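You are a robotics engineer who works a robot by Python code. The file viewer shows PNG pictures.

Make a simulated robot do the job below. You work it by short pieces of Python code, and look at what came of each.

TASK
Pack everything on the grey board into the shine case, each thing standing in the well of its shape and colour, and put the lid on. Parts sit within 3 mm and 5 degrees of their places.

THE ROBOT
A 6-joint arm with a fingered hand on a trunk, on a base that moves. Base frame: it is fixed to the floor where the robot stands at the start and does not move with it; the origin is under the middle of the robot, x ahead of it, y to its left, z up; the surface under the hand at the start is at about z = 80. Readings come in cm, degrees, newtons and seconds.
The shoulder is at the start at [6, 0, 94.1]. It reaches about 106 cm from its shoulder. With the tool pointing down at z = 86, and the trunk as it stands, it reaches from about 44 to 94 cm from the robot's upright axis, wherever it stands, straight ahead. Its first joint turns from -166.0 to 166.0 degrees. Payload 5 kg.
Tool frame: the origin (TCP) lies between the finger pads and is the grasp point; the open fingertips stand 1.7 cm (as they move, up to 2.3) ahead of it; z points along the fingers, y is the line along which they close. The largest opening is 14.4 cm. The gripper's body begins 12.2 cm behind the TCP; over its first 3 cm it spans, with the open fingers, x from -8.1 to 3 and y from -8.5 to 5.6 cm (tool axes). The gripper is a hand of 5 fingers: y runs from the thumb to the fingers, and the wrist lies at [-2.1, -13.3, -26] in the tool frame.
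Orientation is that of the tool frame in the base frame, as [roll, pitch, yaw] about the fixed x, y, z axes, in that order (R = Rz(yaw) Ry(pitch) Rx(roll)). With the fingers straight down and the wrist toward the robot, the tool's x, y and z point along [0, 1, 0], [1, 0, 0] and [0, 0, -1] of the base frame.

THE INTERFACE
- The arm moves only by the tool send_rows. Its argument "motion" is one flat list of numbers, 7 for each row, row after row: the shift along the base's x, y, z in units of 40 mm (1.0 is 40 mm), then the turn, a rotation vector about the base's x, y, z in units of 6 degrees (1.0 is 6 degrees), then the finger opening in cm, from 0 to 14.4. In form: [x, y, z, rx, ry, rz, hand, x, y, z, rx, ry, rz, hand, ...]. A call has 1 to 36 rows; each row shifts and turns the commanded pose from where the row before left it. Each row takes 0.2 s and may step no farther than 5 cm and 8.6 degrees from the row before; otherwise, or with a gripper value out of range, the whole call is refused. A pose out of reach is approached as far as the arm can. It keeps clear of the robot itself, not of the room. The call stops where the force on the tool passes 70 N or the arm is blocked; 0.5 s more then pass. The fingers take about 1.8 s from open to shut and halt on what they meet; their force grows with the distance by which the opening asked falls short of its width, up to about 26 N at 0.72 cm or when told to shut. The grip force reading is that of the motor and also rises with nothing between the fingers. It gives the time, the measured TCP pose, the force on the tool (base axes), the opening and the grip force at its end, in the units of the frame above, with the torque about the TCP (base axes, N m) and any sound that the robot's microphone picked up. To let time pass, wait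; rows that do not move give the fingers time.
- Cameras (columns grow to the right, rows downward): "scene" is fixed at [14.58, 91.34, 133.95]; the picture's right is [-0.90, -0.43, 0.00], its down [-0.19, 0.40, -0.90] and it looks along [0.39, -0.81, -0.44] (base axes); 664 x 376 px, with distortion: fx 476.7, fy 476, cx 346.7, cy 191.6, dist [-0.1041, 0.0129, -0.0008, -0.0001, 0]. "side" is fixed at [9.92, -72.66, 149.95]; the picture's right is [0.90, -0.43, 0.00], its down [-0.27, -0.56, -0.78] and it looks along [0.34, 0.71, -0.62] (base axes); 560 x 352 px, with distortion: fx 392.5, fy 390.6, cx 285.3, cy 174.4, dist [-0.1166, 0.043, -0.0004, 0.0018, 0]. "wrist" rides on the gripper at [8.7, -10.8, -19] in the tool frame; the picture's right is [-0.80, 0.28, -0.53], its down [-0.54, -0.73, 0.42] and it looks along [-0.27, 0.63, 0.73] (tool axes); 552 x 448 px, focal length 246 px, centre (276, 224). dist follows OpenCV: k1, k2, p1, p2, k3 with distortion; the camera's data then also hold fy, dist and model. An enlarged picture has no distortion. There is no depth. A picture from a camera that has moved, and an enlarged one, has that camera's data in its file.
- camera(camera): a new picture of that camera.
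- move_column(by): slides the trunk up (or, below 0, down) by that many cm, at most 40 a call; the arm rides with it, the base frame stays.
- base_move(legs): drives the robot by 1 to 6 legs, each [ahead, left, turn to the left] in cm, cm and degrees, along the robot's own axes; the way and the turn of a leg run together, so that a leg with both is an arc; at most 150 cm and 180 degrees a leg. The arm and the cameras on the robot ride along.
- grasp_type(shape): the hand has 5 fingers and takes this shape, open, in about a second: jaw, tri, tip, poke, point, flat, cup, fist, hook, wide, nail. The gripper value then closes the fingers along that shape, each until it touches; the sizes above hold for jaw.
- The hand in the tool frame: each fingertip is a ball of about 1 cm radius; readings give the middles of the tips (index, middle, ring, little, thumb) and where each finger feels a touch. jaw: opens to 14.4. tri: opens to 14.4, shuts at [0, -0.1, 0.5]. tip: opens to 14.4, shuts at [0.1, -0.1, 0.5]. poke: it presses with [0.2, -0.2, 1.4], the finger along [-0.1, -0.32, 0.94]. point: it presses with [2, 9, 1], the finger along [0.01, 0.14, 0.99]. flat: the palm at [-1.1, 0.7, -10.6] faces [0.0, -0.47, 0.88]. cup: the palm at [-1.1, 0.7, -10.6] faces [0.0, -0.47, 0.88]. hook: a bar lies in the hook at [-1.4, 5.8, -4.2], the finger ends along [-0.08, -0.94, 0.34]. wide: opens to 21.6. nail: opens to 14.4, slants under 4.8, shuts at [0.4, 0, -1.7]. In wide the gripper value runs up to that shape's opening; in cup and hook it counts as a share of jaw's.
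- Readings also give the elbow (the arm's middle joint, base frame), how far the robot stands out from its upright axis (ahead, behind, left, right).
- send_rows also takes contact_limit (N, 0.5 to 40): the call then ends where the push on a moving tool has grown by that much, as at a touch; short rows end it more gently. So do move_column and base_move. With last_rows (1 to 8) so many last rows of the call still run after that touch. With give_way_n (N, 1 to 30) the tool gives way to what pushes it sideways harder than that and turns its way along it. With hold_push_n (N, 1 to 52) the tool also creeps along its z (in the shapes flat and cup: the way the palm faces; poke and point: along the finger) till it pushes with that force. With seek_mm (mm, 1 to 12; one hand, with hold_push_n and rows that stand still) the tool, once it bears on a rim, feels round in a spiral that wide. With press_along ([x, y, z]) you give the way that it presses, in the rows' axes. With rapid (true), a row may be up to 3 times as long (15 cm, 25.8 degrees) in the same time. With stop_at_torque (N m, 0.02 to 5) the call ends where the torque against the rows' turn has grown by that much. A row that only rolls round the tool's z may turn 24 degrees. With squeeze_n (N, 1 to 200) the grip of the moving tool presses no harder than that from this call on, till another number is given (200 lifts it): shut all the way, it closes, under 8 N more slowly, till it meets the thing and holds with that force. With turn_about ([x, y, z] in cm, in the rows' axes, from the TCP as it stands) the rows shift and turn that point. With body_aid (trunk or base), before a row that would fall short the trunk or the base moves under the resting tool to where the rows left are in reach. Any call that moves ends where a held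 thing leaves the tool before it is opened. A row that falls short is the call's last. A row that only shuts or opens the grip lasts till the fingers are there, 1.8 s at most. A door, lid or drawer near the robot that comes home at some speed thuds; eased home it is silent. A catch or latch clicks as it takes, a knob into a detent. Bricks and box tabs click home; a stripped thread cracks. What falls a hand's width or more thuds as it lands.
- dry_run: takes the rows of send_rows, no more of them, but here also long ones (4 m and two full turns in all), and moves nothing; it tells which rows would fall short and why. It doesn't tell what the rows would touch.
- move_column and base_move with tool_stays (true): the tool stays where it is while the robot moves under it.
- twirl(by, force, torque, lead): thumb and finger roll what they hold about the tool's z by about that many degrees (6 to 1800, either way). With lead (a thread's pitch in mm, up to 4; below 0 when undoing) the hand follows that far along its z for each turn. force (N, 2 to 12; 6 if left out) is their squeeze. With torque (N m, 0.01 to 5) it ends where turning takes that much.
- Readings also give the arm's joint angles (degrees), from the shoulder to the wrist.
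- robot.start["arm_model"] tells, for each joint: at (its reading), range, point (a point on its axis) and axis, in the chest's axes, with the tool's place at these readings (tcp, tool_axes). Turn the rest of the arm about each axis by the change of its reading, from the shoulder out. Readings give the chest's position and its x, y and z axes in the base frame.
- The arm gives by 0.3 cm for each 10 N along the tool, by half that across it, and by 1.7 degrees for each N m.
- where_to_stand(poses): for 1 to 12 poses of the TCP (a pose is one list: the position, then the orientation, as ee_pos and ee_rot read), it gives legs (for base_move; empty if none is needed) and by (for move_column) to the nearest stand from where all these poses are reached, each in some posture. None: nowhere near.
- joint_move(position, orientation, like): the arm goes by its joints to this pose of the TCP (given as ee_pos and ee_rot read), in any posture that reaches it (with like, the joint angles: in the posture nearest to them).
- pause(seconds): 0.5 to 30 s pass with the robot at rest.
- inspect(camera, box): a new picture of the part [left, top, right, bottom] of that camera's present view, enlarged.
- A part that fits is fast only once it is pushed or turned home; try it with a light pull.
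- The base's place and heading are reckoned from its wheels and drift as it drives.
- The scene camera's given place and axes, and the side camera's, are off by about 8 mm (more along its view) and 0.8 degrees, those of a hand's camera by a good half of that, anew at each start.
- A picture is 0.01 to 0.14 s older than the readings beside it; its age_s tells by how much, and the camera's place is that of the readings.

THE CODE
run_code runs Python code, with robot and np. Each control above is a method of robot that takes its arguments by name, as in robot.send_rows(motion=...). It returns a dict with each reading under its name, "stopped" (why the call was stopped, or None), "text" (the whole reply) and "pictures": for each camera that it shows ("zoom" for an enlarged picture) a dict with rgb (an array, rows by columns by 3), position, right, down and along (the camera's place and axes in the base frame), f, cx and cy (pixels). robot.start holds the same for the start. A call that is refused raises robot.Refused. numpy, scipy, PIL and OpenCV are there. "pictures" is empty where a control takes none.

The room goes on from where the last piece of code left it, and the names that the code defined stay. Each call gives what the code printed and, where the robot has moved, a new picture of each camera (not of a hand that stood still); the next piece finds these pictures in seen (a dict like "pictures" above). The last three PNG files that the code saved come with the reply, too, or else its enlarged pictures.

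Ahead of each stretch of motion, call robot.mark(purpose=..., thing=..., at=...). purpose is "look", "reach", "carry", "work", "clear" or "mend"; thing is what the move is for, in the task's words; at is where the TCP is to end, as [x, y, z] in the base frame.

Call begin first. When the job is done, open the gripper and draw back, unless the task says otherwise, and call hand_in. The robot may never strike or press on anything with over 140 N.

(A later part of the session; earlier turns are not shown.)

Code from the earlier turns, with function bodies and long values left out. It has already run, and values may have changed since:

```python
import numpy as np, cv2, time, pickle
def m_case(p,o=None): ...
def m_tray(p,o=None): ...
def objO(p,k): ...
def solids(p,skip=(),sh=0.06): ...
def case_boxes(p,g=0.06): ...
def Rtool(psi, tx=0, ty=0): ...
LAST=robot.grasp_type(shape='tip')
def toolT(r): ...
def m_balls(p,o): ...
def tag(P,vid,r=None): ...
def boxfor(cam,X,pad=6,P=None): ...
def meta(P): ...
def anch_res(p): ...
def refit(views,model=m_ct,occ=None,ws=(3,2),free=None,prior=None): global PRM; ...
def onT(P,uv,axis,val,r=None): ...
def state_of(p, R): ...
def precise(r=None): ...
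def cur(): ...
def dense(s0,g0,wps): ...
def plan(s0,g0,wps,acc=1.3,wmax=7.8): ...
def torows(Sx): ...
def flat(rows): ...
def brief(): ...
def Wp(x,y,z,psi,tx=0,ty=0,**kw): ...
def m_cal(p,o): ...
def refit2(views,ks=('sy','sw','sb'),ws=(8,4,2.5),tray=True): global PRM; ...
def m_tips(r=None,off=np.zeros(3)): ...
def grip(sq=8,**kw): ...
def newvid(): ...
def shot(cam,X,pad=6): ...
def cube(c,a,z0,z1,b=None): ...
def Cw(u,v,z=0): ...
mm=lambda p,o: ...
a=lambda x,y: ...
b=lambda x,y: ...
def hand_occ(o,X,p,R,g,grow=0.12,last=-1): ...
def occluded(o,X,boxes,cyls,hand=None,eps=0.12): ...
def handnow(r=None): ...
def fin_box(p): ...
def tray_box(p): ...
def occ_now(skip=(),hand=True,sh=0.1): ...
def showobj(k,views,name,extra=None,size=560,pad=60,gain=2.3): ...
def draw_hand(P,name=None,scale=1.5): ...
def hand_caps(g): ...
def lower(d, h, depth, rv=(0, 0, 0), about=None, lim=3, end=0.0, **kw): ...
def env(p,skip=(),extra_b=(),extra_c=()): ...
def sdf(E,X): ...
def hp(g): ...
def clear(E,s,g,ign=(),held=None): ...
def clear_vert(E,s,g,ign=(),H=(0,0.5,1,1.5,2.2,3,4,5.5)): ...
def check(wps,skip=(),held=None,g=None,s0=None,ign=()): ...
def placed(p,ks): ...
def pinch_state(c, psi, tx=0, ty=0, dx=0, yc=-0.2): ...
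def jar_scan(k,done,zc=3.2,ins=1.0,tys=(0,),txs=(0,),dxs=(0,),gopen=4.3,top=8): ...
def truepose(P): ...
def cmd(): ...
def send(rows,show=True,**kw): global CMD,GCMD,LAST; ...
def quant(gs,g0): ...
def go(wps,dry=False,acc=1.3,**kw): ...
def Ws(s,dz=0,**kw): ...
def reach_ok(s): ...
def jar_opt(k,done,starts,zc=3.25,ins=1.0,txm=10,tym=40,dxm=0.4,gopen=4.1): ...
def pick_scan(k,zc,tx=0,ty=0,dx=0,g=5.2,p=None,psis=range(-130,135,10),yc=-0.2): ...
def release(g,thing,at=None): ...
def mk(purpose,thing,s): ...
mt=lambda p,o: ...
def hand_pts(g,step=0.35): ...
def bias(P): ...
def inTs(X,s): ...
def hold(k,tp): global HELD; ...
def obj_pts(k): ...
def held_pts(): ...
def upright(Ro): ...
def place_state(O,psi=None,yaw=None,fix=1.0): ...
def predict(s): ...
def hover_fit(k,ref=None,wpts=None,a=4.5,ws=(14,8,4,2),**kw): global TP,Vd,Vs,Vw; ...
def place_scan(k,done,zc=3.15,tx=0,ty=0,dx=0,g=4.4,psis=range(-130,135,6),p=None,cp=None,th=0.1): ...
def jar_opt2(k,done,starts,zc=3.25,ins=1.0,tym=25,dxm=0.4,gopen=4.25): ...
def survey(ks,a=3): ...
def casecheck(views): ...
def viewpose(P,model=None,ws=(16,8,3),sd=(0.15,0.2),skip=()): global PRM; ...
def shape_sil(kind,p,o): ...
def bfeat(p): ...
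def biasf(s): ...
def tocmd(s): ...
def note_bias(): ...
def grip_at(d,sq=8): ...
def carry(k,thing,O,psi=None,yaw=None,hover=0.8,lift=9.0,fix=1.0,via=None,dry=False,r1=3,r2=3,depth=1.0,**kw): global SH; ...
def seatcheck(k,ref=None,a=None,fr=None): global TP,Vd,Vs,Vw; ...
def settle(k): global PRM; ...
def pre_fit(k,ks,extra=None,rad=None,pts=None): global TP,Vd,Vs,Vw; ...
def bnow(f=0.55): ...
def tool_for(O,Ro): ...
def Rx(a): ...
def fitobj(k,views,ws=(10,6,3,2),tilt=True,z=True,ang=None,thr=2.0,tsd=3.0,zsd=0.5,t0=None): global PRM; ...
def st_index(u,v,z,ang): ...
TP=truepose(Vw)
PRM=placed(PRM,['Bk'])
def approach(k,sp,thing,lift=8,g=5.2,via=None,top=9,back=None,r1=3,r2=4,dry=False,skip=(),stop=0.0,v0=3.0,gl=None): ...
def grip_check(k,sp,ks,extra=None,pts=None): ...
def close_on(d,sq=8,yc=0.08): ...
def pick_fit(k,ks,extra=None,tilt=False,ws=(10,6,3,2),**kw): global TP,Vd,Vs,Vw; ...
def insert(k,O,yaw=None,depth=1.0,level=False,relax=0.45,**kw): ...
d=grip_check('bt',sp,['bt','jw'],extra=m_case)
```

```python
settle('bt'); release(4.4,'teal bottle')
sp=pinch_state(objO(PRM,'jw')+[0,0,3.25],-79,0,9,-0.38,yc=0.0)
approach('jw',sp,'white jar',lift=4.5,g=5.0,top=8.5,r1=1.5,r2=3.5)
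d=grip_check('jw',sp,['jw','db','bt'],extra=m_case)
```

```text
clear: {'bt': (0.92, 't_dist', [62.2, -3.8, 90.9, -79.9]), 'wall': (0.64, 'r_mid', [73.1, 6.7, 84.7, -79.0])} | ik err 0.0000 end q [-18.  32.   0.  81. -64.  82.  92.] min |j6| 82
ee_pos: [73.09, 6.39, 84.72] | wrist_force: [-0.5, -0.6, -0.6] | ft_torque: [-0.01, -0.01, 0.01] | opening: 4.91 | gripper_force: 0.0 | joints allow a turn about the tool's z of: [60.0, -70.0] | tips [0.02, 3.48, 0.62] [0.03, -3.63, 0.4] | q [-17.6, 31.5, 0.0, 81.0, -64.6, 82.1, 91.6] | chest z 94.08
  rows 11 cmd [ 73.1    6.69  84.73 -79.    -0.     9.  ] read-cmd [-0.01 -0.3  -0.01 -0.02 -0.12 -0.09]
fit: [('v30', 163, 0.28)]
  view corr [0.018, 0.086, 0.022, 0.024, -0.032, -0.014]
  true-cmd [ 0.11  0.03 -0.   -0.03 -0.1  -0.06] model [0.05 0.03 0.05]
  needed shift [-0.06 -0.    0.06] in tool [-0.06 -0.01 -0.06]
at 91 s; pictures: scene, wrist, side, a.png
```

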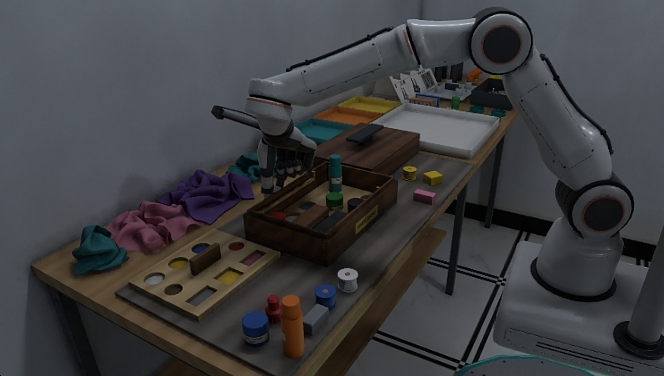

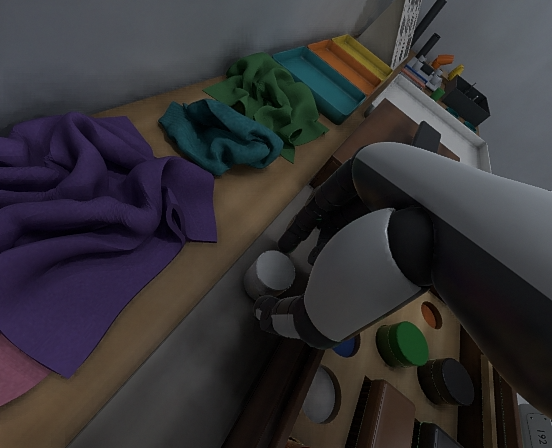

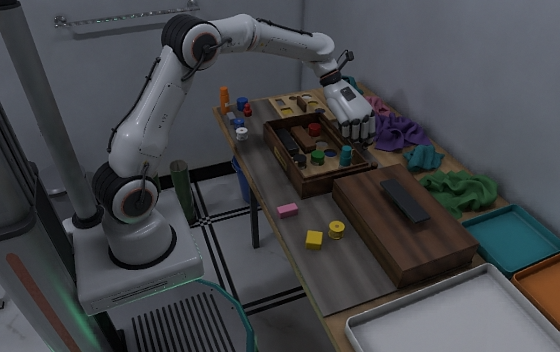

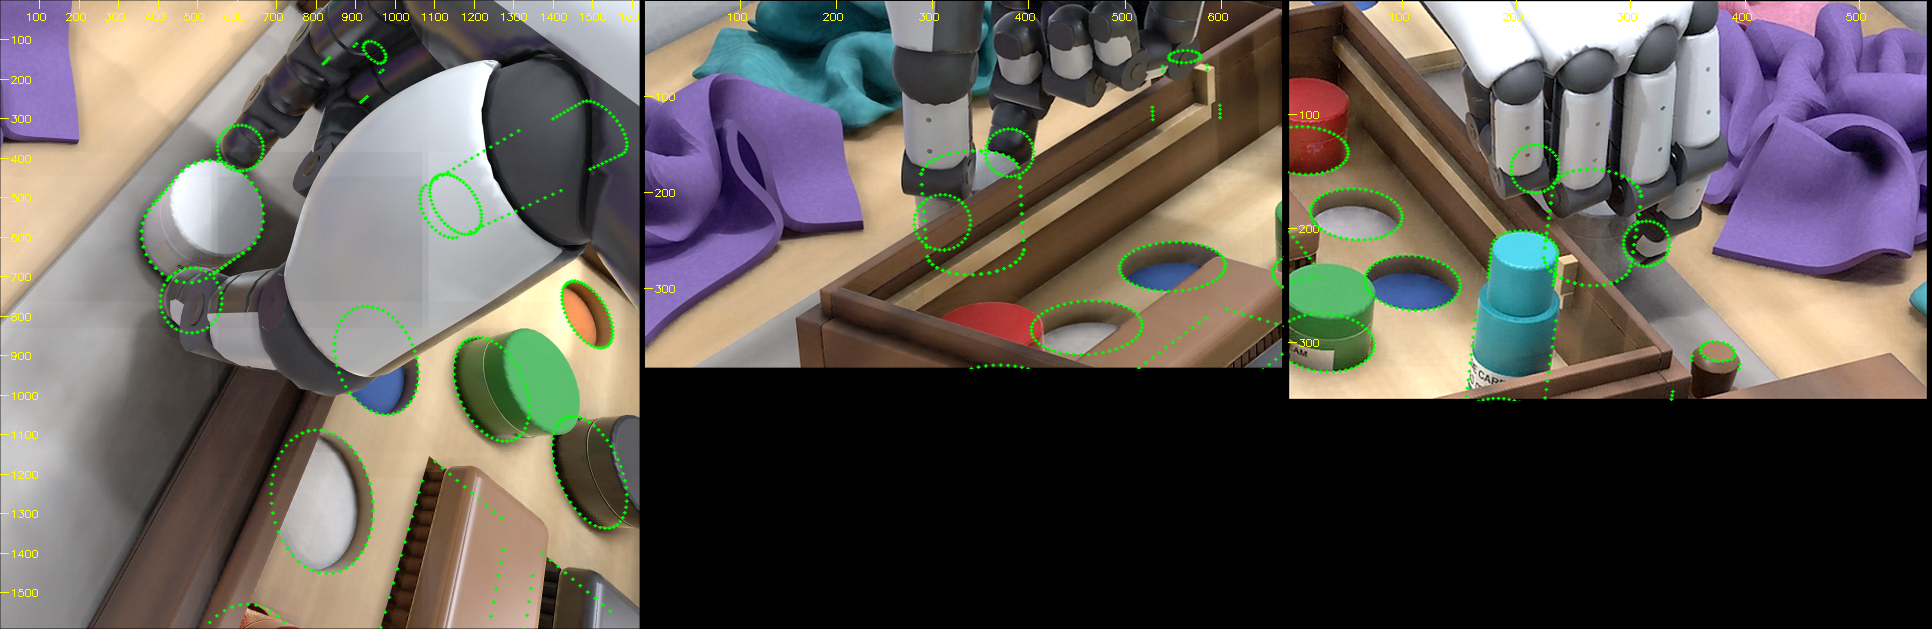

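```python
close_on(d*[1,1,0],yc=0.0); pick_fit('jw',['jg','jk'],extra=m_case,tilt=True,tsd=1.0)
print('grip point in tool',inTs(objO(PRM,'jw')+[0,0,3.25],TP))
E=env(PRM,skip=['jw'])
for psi in(-74,-72,-70,-68,-66): print(psi,[ (round(c[0],2),)+c[1:] for c in (clear_vert(E,place_state(Cw(5.5,5,-1),psi,fix=0.5),g_) for g_ in(3.4,4.1))])
```

```text
ee_pos: [73.08, 6.38, 84.73] | wrist_force: [0.4, 0.1, -0.2] | mean force: [0.09, -0.25, 0.0] | ft_torque: [-0.02, 0.0, -0.01] | opening: 3.72 | gripper_force: 7.7 | touch: [[0.08, 1.73, 0.58], -, -, -, [0.12, -2.1, 0.42]] | joints allow a turn about the tool's z of: [60.0, -70.0] | tips [0.08, 2.59, 0.47] [0.06, -3.06, 0.42] | q [-17.5, 31.5, 0.0, 81.0, -64.6, 82.2, 91.6] | chest z 94.07
fit: [('v31', 189, 0.45)]
  view corr [0.024, 0.098, 0.039, 0.027, -0.05, -0.002]
  true-cmd [ 0.11  0.02  0.01 -0.02 -0.09 -0.07] model [0.07 0.03 0.04]
fit: [('scene', 9, 0.65), ('side', 7, 0.8)]
   {'jw:x': (73.583, 0.012), 'jw:y': (6.877, 0.011)}
fit: [('v31', 34, 0.23), ('scene', 6, 0.34), ('side', 4, 0.55)]
   {'jw:x': (73.574, 0.004), 'jw:y': (6.858, 0.006), 'jw:tx': (-0.76, 0.189), 'jw:ty': (0.323, 0.109)}
  moved [-0.02  0.06  0.  ] yaw 0
  foot in tool [-0.19 -0.08  3.67]
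grip point in tool [ 0.32 -0.07  0.46]
-74 [(0.42, 'jr', 't_dist'), (0.19, 'jr', 't_dist')]
-72 [(0.51, 'jr', 't_dist'), (0.3, 'jr', 't_dist')]
-70 [(0.54, 'ledge', 'DIP'), (0.4, 'jr', 't_dist')]
-68 [(0.41, 'ledge', 'DIP'), (0.3, 'ledge', 'DIP')]
-66 [(0.29, 'ledge', 'DIP'), (0.16, 'ledge', 'DIP')]
at 92 s; pictures: scene, wrist, side, b.png
```

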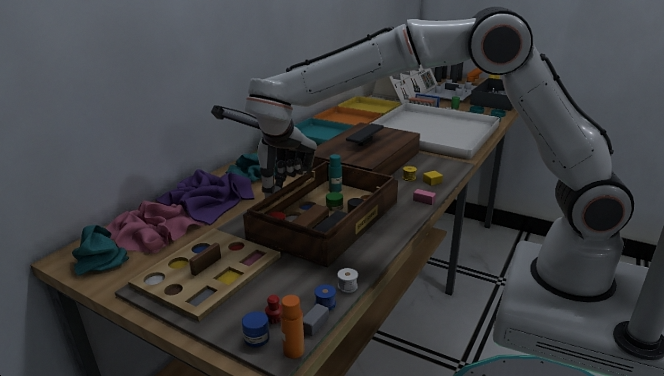

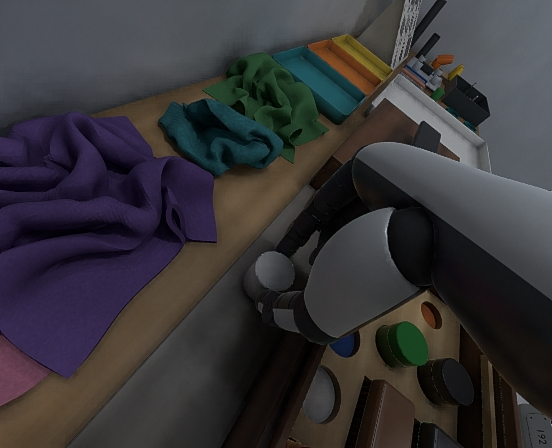

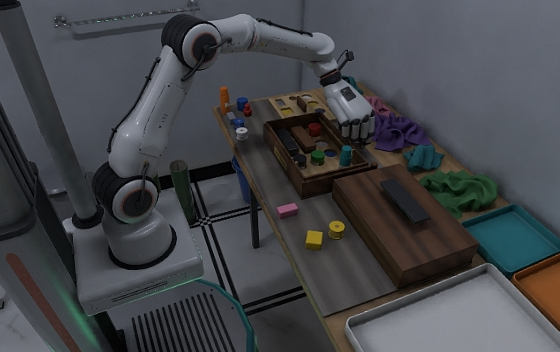

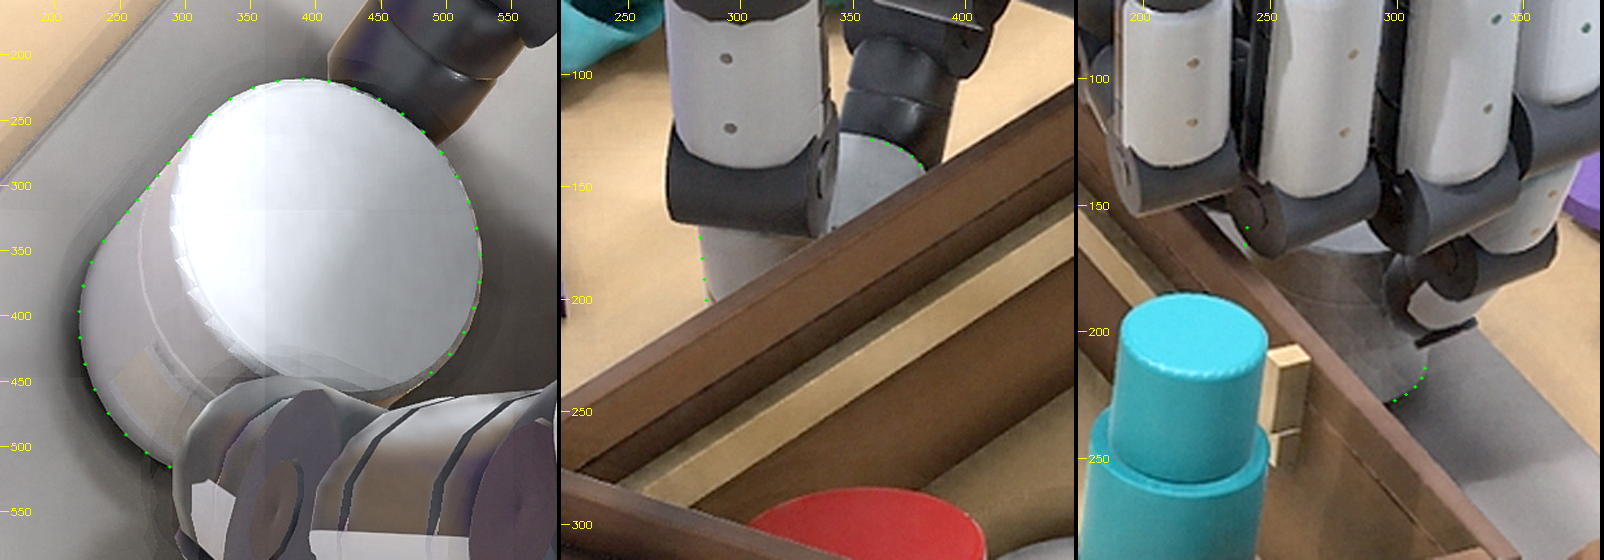

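```python
carry('jw','white jar',Cw(5.5,5),psi=-69.7,fix=0.5,lift=9.3,r1=2.3,r2=2.3)
hover_fit('jw'); note_bias()
```

```text
clear: {'wall': (0.62, 'r_mid', [73.1, 6.4, 84.7, -79.0]), 'ledge': (0.96, 'held', [64.2, 12.4, 88.6, -69.7])} | ik err 0.0000 end q [-25.  17.   0.  99. -64.  78.  94.] min |j6| 78
ee_pos: [64.17, 12.35, 87.08] | wrist_force: [-1.2, -0.1, -0.1] | ft_torque: [0.02, -0.03, -0.01] | opening: 3.61 | gripper_force: 7.9 | touch: [[0.11, 1.95, 0.56], -, -, -, [0.03, -2.01, 0.35]] | joints allow a turn about the tool's z of: [140.0, -60.0] | tips [0.0, 2.7, 0.51] [0.05, -2.89, 0.43] | q [-25.2, 17.0, 0.0, 98.6, -63.7, 77.9, 94.2] | chest z 94.07
  rows 10 cmd [ 64.24  12.36  87.1  -69.72   0.26   9.17] read-cmd [-0.07 -0.01 -0.02 -0.17  0.06 -0.07]
fit: [('v32', 30, 0.24)]
  view corr [0.025, 0.026, -0.068, -0.045, 0.047, 0.02]
  true [ 64.28  12.35  87.09 -69.87   0.29   9.04] true-cmd [ 0.04 -0.   -0.01 -0.15  0.03 -0.13]
fit: [('v32', 38, 0.49), ('scene', 34, 1.07), ('side', 23, 0.99)]
   {'jw:x': (64.599, 0.005), 'jw:y': (12.547, 0.006), 'jw:z': (83.481, 0.009), 'jw:tx': (-0.22, 0.197), 'jw:ty': (0.484, 0.132)}
  vs predicted [-0.01 -0.03  0.04] case frame [5.49 4.96 0.79]
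at 94 s; pictures: scene, wrist, side, a.png
```

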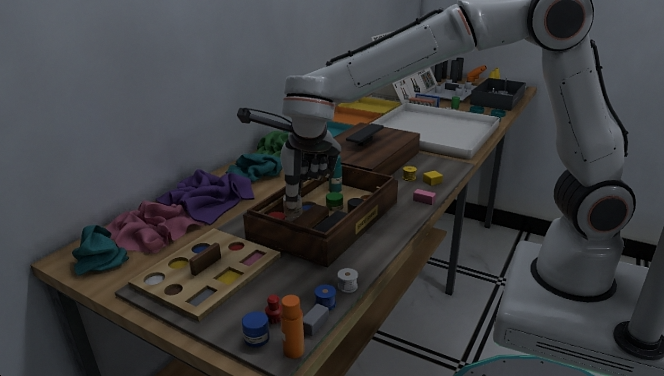

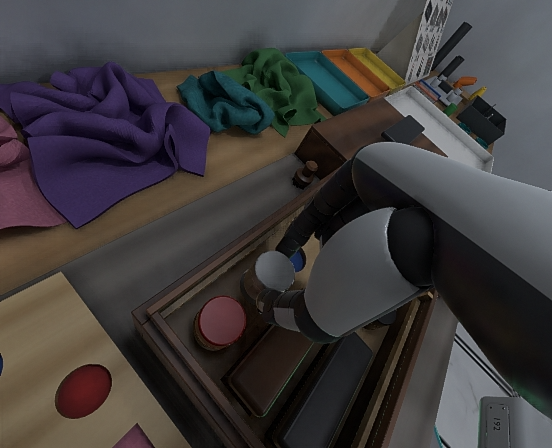

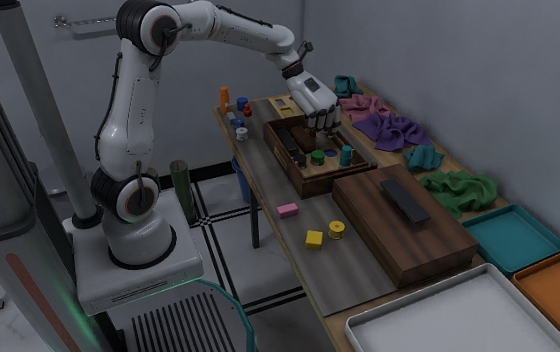

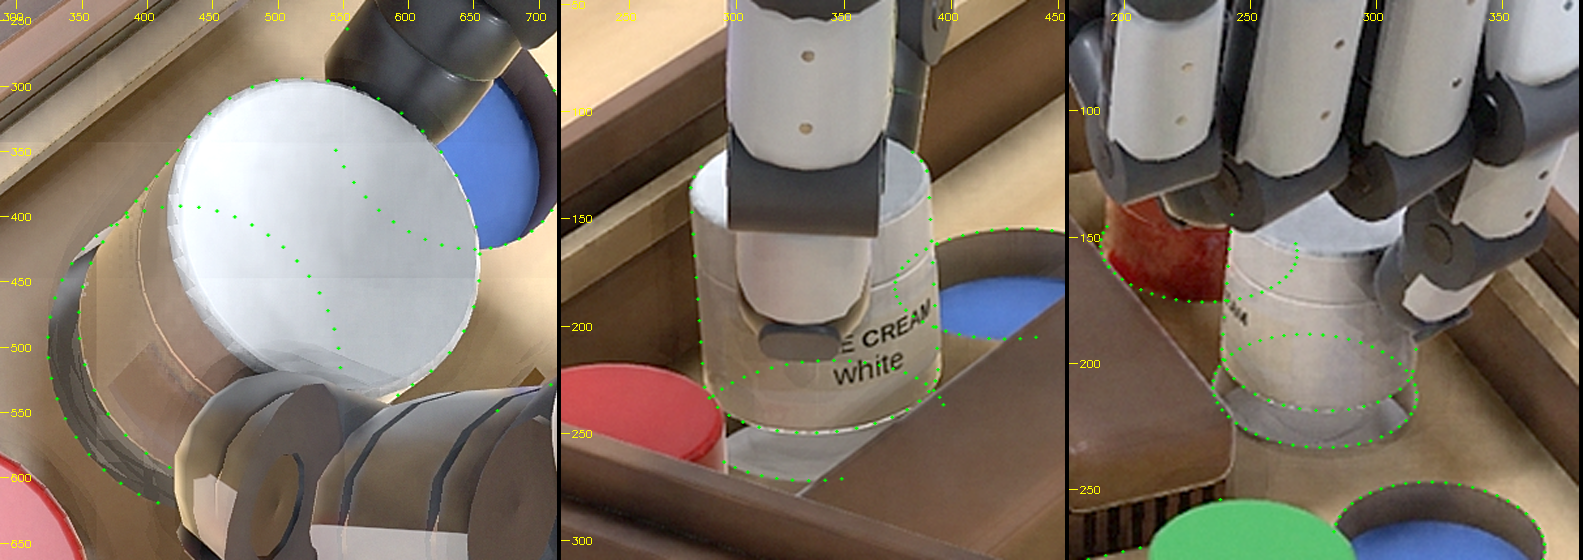

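```python
insert('jw',Cw(5.5,5),relax=0.25,end=-0.06); seatcheck('jw'); settle('jw')
print('orange pick'); pick_scan('bo',8.85,g=4.2,yc=0.05,psis=range(-90,10,15))
print('orange place'); place_scan('bo',[],zc=8.85,g=4.2,psis=range(-90,10,15))
p_=placed(PRM,['bo'])
for ty in(9,):
    print('blue pick',ty); pick_scan('jb',3.25,0,ty,-0.35,g=5.0,yc=0.0,p=p_,psis=range(-90,-10,10))
    print('blue place',ty); place_scan('jb',['bo'],zc=3.25,ty=ty,dx=-0.35,g=4.1,psis=range(-76,-62,2))
```

```text
correction [0.01 0.04] [0. 0. 0.]
ee_pos: [64.3, 12.25, 85.25] | wrist_force: [-0.5, -0.9, 0.5] | ft_torque: [0.0, 0.01, -0.03] | opening: 3.63 | gripper_force: 8.3 | touch: [[0.08, 1.93, 0.59], -, -, -, [-0.02, -1.95, 0.42]] | joints allow a turn about the tool's z of: [140.0, -60.0] | tips [0.0, 2.7, 0.51] [0.05, -2.89, 0.43] | q [-25.2, 18.2, 0.0, 99.7, -63.7, 75.8, 96.6] | chest z 94.08
  moved [ 0.13 -0.1  -1.83 -0.05  0.03 -0.11] foot at -1.04
fit: [('v33', 30, 0.26)]
  view corr [0.049, 0.087, 0.085, 0.035, 0.054, 0.058]
  true-cmd [ 0.09  0.02  0.06 -0.16  0.14 -0.21]
fit: [('v33', 21, 0.37), ('scene', 14, 0.62), ('side', 12, 1.54)]
   {'jw:x': (64.781, 0.007), 'jw:y': (12.436, 0.014), 'jw:z': (81.722, 0.013), 'jw:tx': (-3.989, 0.281), 'jw:ty': (-2.443, 0.151)}
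  seat [ 5.68  4.86 -0.97]
orange pick
  bo -90 5.59 ('eg', 'i_dist') (False, array([ -79.,  118.,    0.,    2., -150.,  140., -172.]), 0.07)
  bo -75 5.62 ('eg', 'i_dist') (True, array([-61.,  40.,   0.,  59., -78., 138.,  81.]), 0.18)
  bo -60 5.36 ('jb', 'i_dist') (True, array([-62.,  34.,   0.,  69., -73., 121.,  82.]), 0.24)
  bo -45 4.94 ('jb', 'i_dist') (True, array([-63.,  27.,   0.,  78., -69., 107.,  80.]), 0.29)
  bo -30 4.63 ('jb', 'i_dist') (True, array([-63.,  22.,   0.,  87., -66.,  92.,  76.]), 0.33)
  bo -15 4.43 ('jb', 'i_dist') (True, array([-62.,  16.,   0.,  94., -62.,  78.,  71.]), 0.36)
  bo 0 4.36 ('jb', 'i_dist') (True, array([-60.,  11.,   0., 101., -57.,  64.,  62.]), 0.36)
orange place
  bo -90 1.68 ('wall', 'i_dist') (True, array([-13.,   5.,   0., 107., -65.,  95.,  85.]), 0.4)
  bo -75 1.70 ('wall', 'i_dist') (True, array([-13.,  -0.,   0., 113., -64.,  83.,  79.]), 0.42)
  bo -60 1.77 ('wall', 'i_dist') (True, array([-11.,  -6.,   0., 119., -61.,  71.,  70.]), 0.41)
  bo -45 1.97 ('wall', 'i_dist') (True, array([ -8., -10.,   0., 123., -55.,  58.,  59.]), 0.35)
  bo -30 2.09 ('ledge', 't_dist') (True, array([ -3., -13.,   0., 126., -43.,  45.,  41.]), 0.27)
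  bo -15 1.97 ('wall', 't_dist') (True, array([  2., -15.,   0., 127., -24.,  37.,  13.]), 0.21)
  bo 0 1.96 ('wall', 't_dist') (True, array([  8., -14.,   0., 127.,   1.,  36., -24.]), 0.21)
blue pick 9
  jb -50 0.63 ('dr', 'DIP') (True, array([-59.,  31.,   0.,  82., -66.,  91.,  98.]), 0.32)
  jb -40 1.37 ('dr', 'DIP') (True, array([-59.,  27.,   0.,  89., -64.,  81.,  95.]), 0.34)
  jb -30 1.92 ('dr', 'i_dist') (True, array([-57.,  23.,   0.,  94., -63.,  71.,  92.]), 0.35)
  jb -20 2.28 ('board', 'i_dist') (True, array([-56.,  20.,   0.,  99., -61.,  61.,  87.]), 0.34)
blue place 9
  jb -72 0.18 ('jw', 't_dist') (True, array([-20.,  15.,   0., 104., -64.,  73.,  96.]), 0.37)
  jb -70 0.29 ('jw', 't_dist') (True, array([-20.,  15.,   0., 105., -63.,  71.,  96.]), 0.37)
  jb -68 0.25 ('ledge', 'DIP') (True, array([-19.,  14.,   0., 106., -63.,  69.,  95.]), 0.37)
  jb -66 0.10 ('ledge', 'DIP') (True, array([-19.,  13.,   0., 106., -63.,  67.,  94.]), 0.37)
at 97 s; pictures: scene, wrist, side, a.png
```

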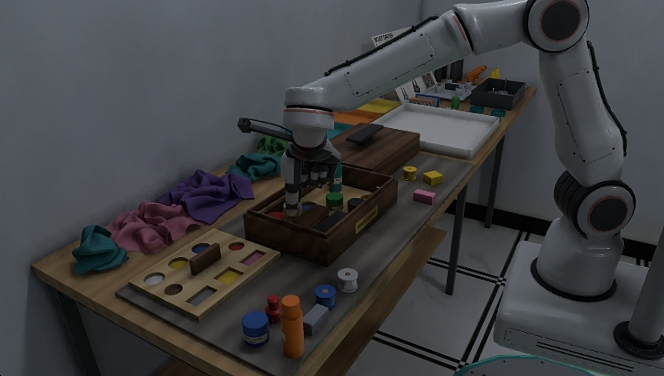

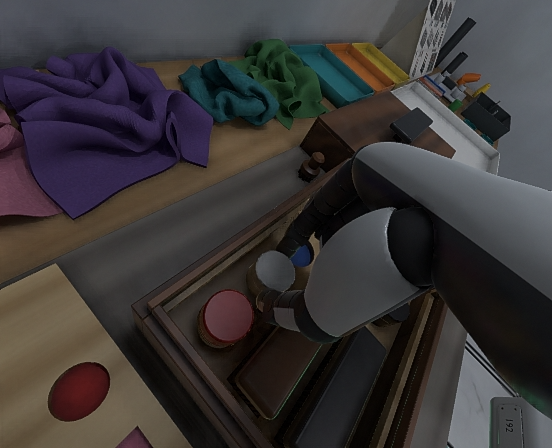

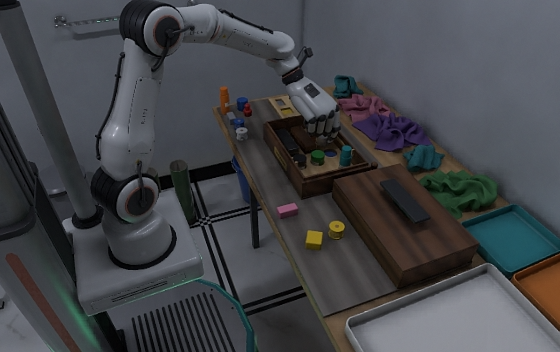

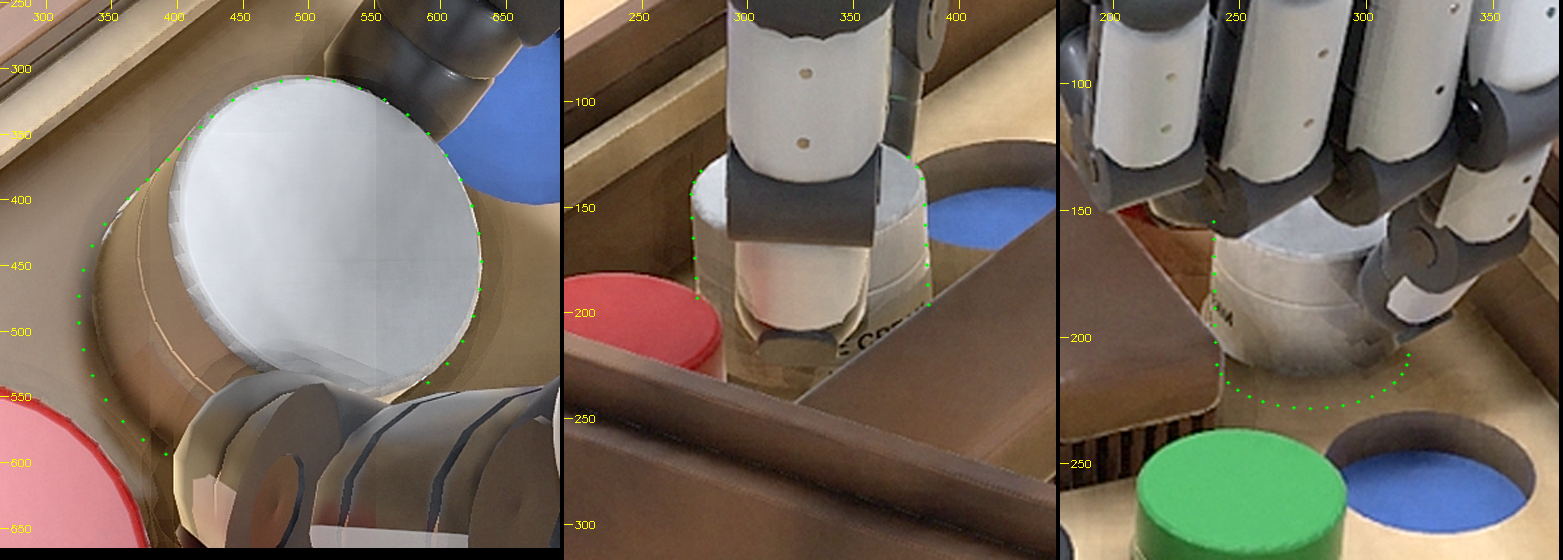

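```python
def plate_box(p): return (np.array([p['Cx'],p['Cy'],p['Cz']]),p['Ca'],(-9,-14.6,-1.6),(9,14.6,-0.08))
def occ_now(skip=(),hand=True,sh=0.1):
    h=handnow() if hand else None
    def f(p):
        B,C=solids(p,skip=skip,sh=sh); return B+case_boxes(p)+[fin_box(p),tray_box(p),plate_box(p)],C,h
    return f
release(4.15,'white jar'); brief()
sp=pinch_state(objO(PRM,'bo')+[0,0,8.85],-50,yc=0.0)
s=cmd(); t=tocmd(sp); di=-Rtool(*s[3:6])[:,0]*[1,1,0]
wps=[Ws(s+np.r_[di*0.6,0,0,0],7,r=2.5,v=2.6),Wp(56,28,97,-58,0,3,r=8,g=4.2),Ws(t,5.0,r=2.5),Ws(t,v=1.1)]
check(wps,ign=['jw'])
mk('reach','orange bottle',sp); go(wps)
d=grip_check('bo',sp,['bo','jb'],extra=m_tray)
```

```text
ee_pos: [64.29, 12.26, 85.2] | wrist_force: [0.4, 0.6, 0.1] | mean force: [-0.15, 0.21, 0.58] | ft_torque: [0.02, 0.01, -0.03] | opening: 3.94 | gripper_force: 0.1 | joints allow a turn about the tool's z of: [140.0, -60.0] | tips [-0.01, 3.07, 0.59] [-0.07, -3.04, 0.37] | q [-25.2, 18.2, 0.0, 99.7, -63.7, 75.8, 96.6] | chest z 94.07
  clear: {'ledge': (0.34, 'DIP', [64.3, 12.3, 85.2, -69.9]), 'jr': (0.59, 't_dist', [64.2, 12.3, 86.0, -69.9]), 'wall': (1.17, 'DIP', [64.1, 12.2, 87.2, -69.9]), 'bo': (0.87, 'i_dist', [44.4, 45.9, 90.3, -50.0])} | ik err 0.0000 end q [-63.  30.   0.  75. -70. 111.  81.] min |j6| 76
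ee_pos: [44.42, 45.8, 90.32] | wrist_force: [0.1, 0.7, -0.1] | ft_torque: [0.02, 0.0, -0.03] | opening: 4.11 | gripper_force: 0.0 | joints allow a turn about the tool's z of: [40.0, -90.0] | tips [0.06, 3.07, 0.58] [-0.02, -3.12, 0.38] | q [-62.7, 29.0, 0.0, 75.7, -70.0, 111.2, 80.7] | chest z 94.12
  rows 17 cmd [ 44.45  45.88  90.32 -50.     0.    -0.  ] read-cmd [-0.03 -0.08  0.   -0.07 -0.13  0.09]
fit: [('v34', 552, 0.14)]
  view corr [-0.21, -0.032, -0.137, 0.022, 0.109, 0.011]
  true-cmd [-0.25 -0.11  0.07 -0.06 -0.05  0.02] model [-0.18 -0.02  0.08]
  needed shift [0.07 0.09 0.01] in tool [ 0.11 -0.02 -0.01]
at 102 s; pictures: scene, wrist, side, a.png
```

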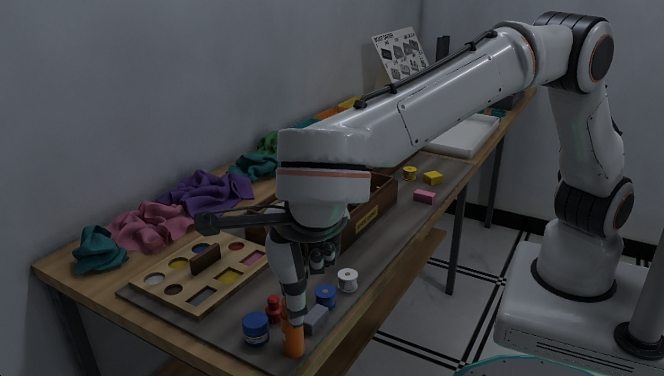

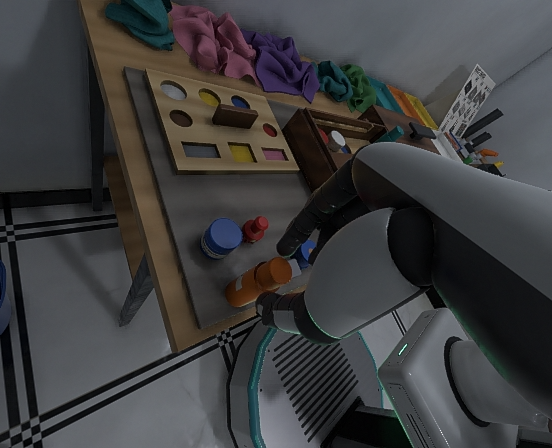

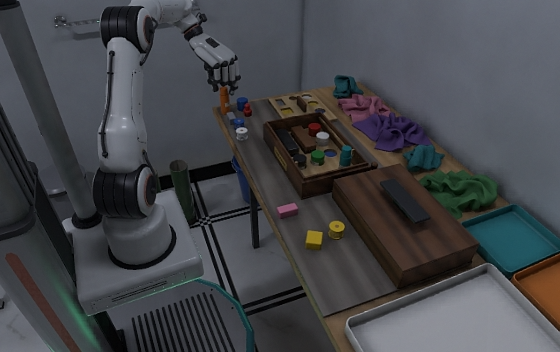

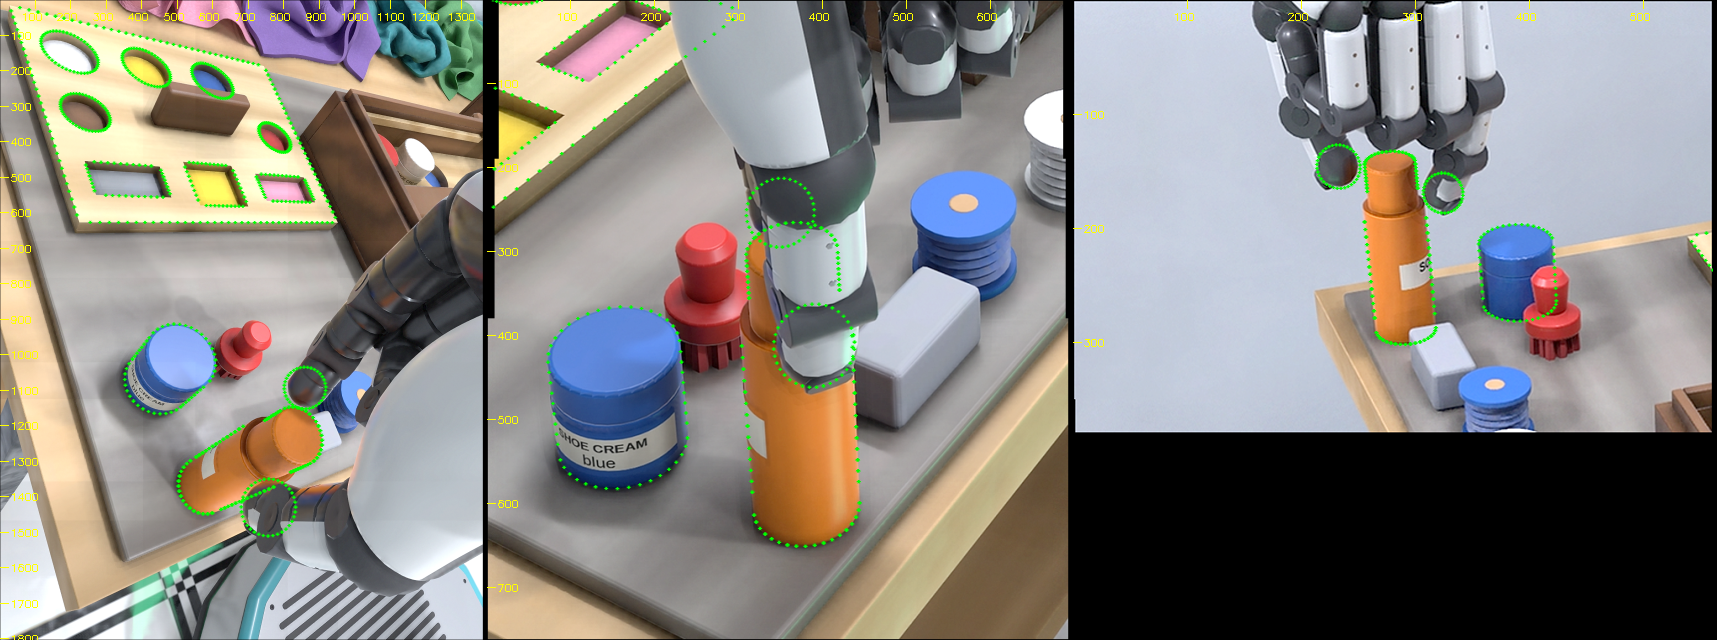

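```python
close_on(d*[1,1,0],yc=0.0,sq=9); pick_fit('bo',['jb'],extra=m_tray,tilt=True,tsd=1.5)
if abs(PRM['bo:tx'])<3 and abs(PRM['bo:ty'])<3 and LAST['opening']>2:
    carry('bo','orange bottle',Cw(-4.5,-11.2),psi=-50,fix=0.8,lift=9.5,r1=4,r2=3.5)
    hover_fit('bo',a=3.5); note_bias()
```

```text
ee_pos: [44.43, 45.98, 90.31] | wrist_force: [0.4, 0.3, -0.8] | ft_torque: [0.01, -0.02, 0.03] | opening: 2.36 | gripper_force: 9.3 | touch: [[0.16, 1.04, 0.43], -, -, -, [0.14, -1.44, 0.37]] | joints allow a turn about the tool's z of: [40.0, -90.0] | tips [0.07, 1.81, 0.55] [0.03, -2.39, 0.39] | q [-62.7, 29.2, 0.0, 75.5, -69.9, 111.2, 80.8] | chest z 94.12
fit: [('v35', 495, 0.13)]
  view corr [-0.164, -0.133, 0.04, 0.029, 0.065, -0.131]
  true-cmd [-0.27 -0.09  0.   -0.1   0.    0.03] model [-0.21 -0.05  0.07]
fit: [('scene', 46, 1.18), ('side', 63, 0.89)]
   {'bo:x': (44.227, 0.004), 'bo:y': (45.958, 0.006)}
fit: [('v35', 50, 0.51), ('scene', 33, 0.61), ('side', 54, 0.65)]
   {'bo:x': (44.304, 0.003), 'bo:y': (45.85, 0.004), 'bo:tx': (-1.203, 0.039), 'bo:ty': (-0.968, 0.032)}
  moved [ 0.04 -0.02  0.  ] yaw 0
  foot in tool [0.02 0.06 9.23]
  clear: {'eg': (2.42, 'held', [44.4, 46.0, 90.3, -50.0]), 'wall': (1.81, 'held', [53.4, -2.9, 96.3, -50.0])} | ik err 0.0000 end q [ -8.  -9.   0. 120. -55.  65.  59.] min |j6| 65
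ee_pos: [53.4, -2.96, 92.7] | wrist_force: [0.0, 0.5, -0.8] | ft_torque: [0.0, 0.02, 0.03] | opening: 2.17 | gripper_force: 8.8 | touch: [[0.08, 1.13, 0.56], -, -, -, [0.04, -1.45, 0.36]] | joints allow a turn about the tool's z of: [180.0, -40.0] | tips [0.04, 1.89, 0.6] [0.0, -2.36, 0.45] | q [-8.2, -9.6, 0.0, 120.1, -54.9, 64.2, 58.8] | chest z 94.15
  rows 19 cmd [ 53.39  -2.88  92.7  -50.     1.24   0.06] read-cmd [ 0.01 -0.08 -0.    0.07 -0.23  0.05]
fit: [('v36', 140, 0.41)]
  view corr [0.06, -0.012, -0.026, -0.0, 0.122, 0.005]
  true [ 53.53  -2.98  92.67 -49.93   1.08   0.01] true-cmd [ 0.14 -0.1  -0.03  0.07 -0.16 -0.04]
fit: [('v36', 55, 0.36), ('scene', 43, 0.64), ('side', 27, 0.5)]
   {'bo:x': (53.427, 0.003), 'bo:y': (-2.737, 0.005), 'bo:z': (83.484, 0.008), 'bo:tx': (0.567, 0.042), 'bo:ty': (0.49, 0.028)}
  vs predicted [-0.05  0.14  0.04] case frame [ -4.49 -11.13   0.79]
at 108 s; pictures: scene, wrist, side, b.png, a.png
```

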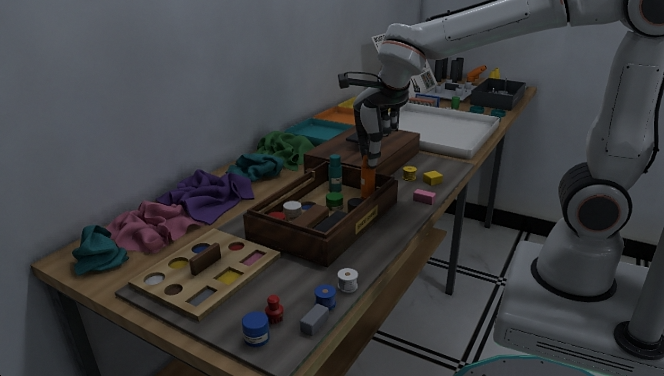

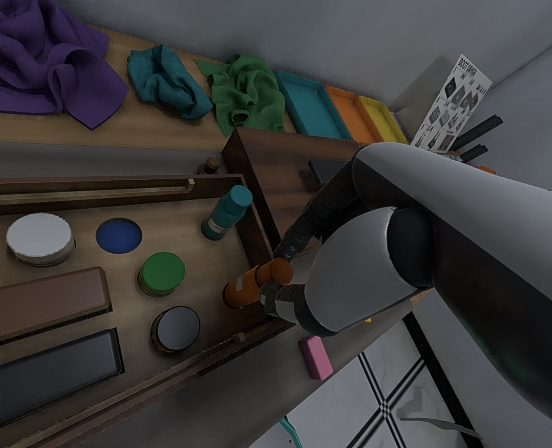

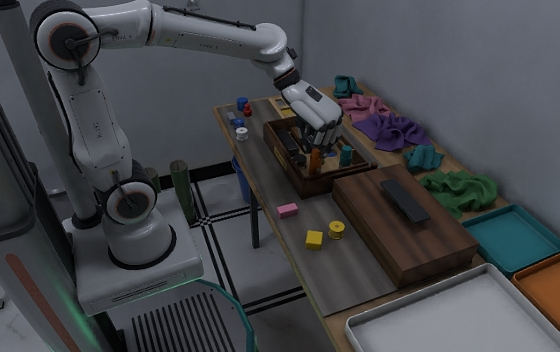

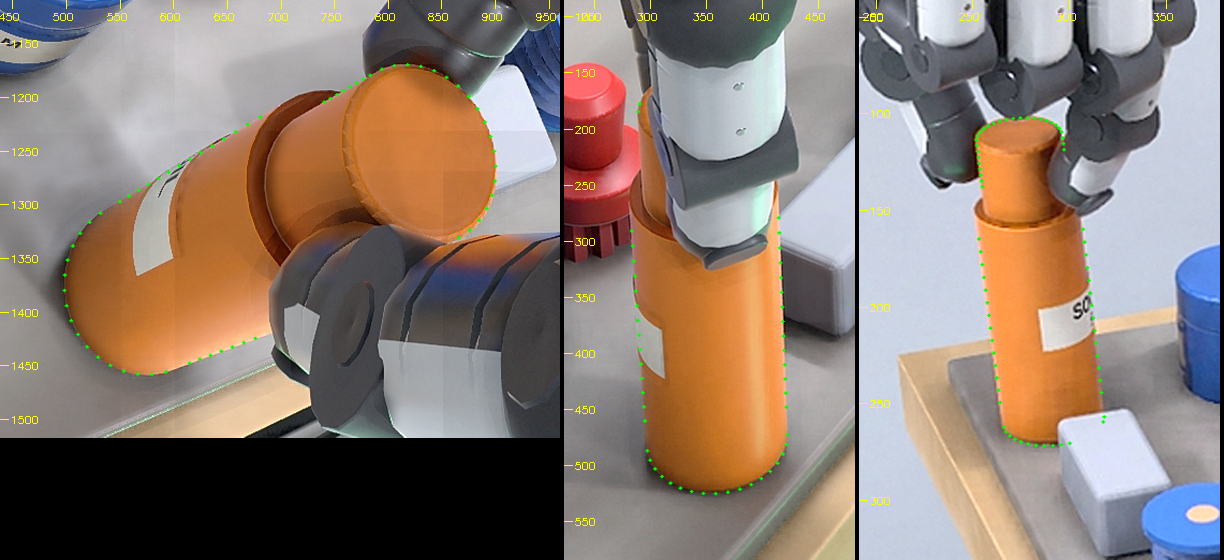

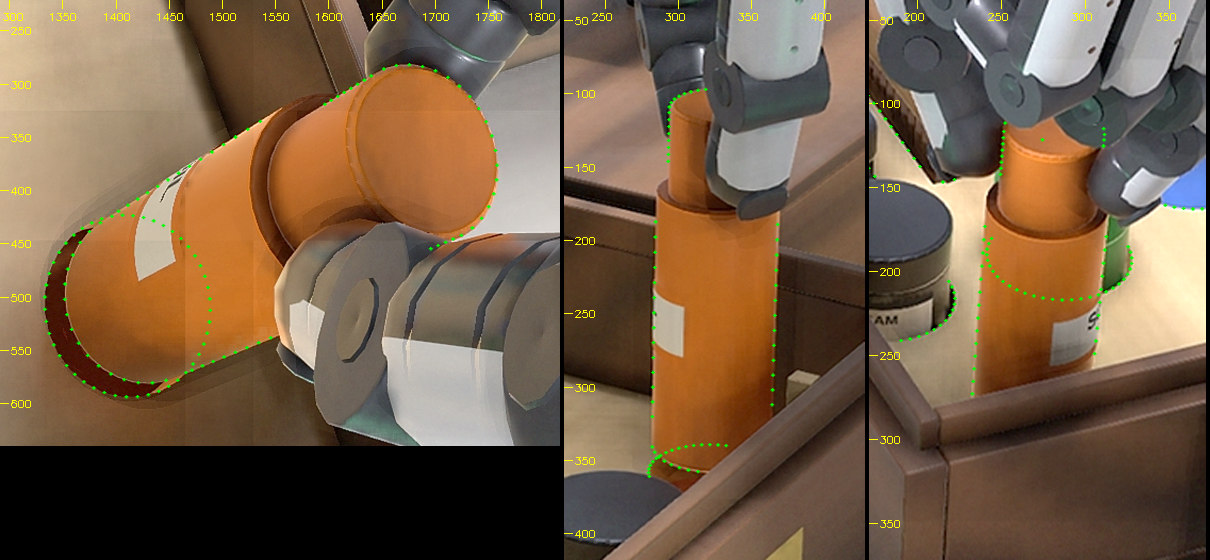

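```python
insert('bo',Cw(-4.5,-11.2),relax=0.2,end=-0.06); seatcheck('bo'); settle('bo')
for ty in(15,20):
    print('blue pick',ty); pick_scan('jb',3.25,0,ty,-0.38,g=5.0,yc=-0.1,psis=range(-60,-10,8))
    print('blue place',ty); place_scan('jb',[],zc=3.25,ty=ty,dx=-0.38,g=4.1,psis=range(-74,-60,2))
```

```text
correction [-0.01 -0.08] [0. 0. 0.]
ee_pos: [53.33, -3.06, 90.79] | wrist_force: [-0.4, -0.5, -0.7] | ft_torque: [0.0, -0.03, 0.0] | opening: 2.17 | gripper_force: 9.0 | touch: [[0.07, 1.1, 0.62], -, -, -, [0.15, -1.39, 0.39]] | joints allow a turn about the tool's z of: [180.0, -40.0] | tips [0.04, 1.89, 0.6] [0.0, -2.36, 0.45] | q [-8.1, -8.8, 0.0, 121.9, -55.3, 61.6, 61.6] | chest z 94.16
  moved [-0.07 -0.1  -1.91 -0.03  0.04  0.01] foot at -1.12
fit: [('v37', 134, 0.4)]
  view corr [0.223, -0.13, -0.081, -0.03, 0.126, 0.031]
  true-cmd [ 0.15 -0.09  0.05  0.07 -0.14 -0.06]
fit: [('v37', 44, 0.42), ('scene', 36, 0.69), ('side', 17, 0.68)]
   {'bo:x': (53.417, 0.004), 'bo:y': (-2.76, 0.022), 'bo:z': (81.71, 0.011), 'bo:tx': (0.88, 0.168), 'bo:ty': (0.544, 0.036)}
  seat [ -4.49 -11.15  -0.98]
blue pick 15
  jb -52 0.29 ('dr', 'DIP') (True, array([-60.,  28.,   0.,  88., -67.,  86., 108.]), 0.33)
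  jb -44 0.89 ('dr', 'DIP') (True, array([-59.,  24.,   0.,  93., -66.,  78., 106.]), 0.35)
  jb -36 1.49 ('dr', 'DIP') (True, array([-58.,  21.,   0.,  97., -65.,  70., 104.]), 0.35)
  jb -28 2.03 ('dr', 'i_dist') (True, array([-57.,  19.,   0., 101., -64.,  61., 101.]), 0.34)
  jb -20 2.28 ('board', 'i_dist') (True, array([-55.,  16.,   0., 104., -62.,  53.,  96.]), 0.32)
  jb -12 2.28 ('board', 'i_dist') (True, array([-53.,  15.,   0., 107., -59.,  45.,  91.]), 0.28)
blue place 15
  jb -74 0.14 ('jw', 't_dist') (True, array([-20.,  12.,   0., 109., -65.,  68., 107.]), 0.37)
  jb -72 0.26 ('jw', 't_dist') (True, array([-20.,  12.,   0., 110., -65.,  66., 106.]), 0.37)
  jb -70 0.37 ('jw', 't_dist') (True, array([-20.,  11.,   0., 110., -65.,  64., 105.]), 0.37)
  jb -68 0.40 ('ledge', 'DIP') (True, array([-19.,  10.,   0., 111., -65.,  62., 104.]), 0.36)
  jb -66 0.26 ('ledge', 'DIP') (True, array([-19.,  10.,   0., 112., -64.,  60., 103.]), 0.35)
  jb -64 0.11 ('ledge', 'DIP') (True, array([-18.,   9.,   0., 113., -64.,  58., 102.]), 0.35)
blue pick 20
  jb -52 0.13 ('dr', 'DIP') (True, array([-61.,  25.,   0.,  93., -68.,  81., 117.]), 0.35)
  jb -44 0.73 ('dr', 'DIP') (True, array([-60.,  22.,   0.,  98., -68.,  72., 115.]), 0.36)
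  jb -36 1.33 ('dr', 'DIP') (True, array([-58.,  19.,   0., 102., -67.,  64., 112.]), 0.35)
  jb -28 1.85 ('dr', 'm_mid') (True, array([-57.,  16.,   0., 106., -66.,  55., 109.]), 0.33)
  jb -20 2.10 ('dr', 'r_prox') (True, array([-54.,  14.,   0., 109., -64.,  47., 105.]), 0.29)
  jb -12 2.24 ('dr', 'r_mid') (True, array([-52.,  12.,   0., 111., -60.,  38.,  99.]), 0.24)
blue place 20
  jb -74 0.18 ('jw', 't_dist') (True, array([-20.,  10.,   0., 113., -68.,  62., 115.]), 0.36)
  jb -72 0.29 ('jw', 't_dist') (True, array([-20.,   9.,   0., 114., -68.,  60., 114.]), 0.35)
  jb -70 0.39 ('jw', 't_dist') (True, array([-20.,   9.,   0., 115., -67.,  58., 113.]), 0.35)
  jb -68 0.41 ('Bb', 't_dist') (True, array([-19.,   8.,   0., 116., -67.,  56., 112.]), 0.34)
  jb -66 0.32 ('Bb', 't_dist') (True, array([-18.,   7.,   0., 117., -67.,  54., 111.]), 0.33)
  jb -64 0.23 ('Bb', 't_dist') (True, array([-18.,   7.,   0., 117., -66.,  52., 110.]), 0.32)
  jb -62 0.11 ('ledge', 'DIP') (True, array([-17.,   6.,   0., 118., -66.,  50., 109.]), 0.3)
at 111 s; pictures: scene, wrist, side, a.png
```

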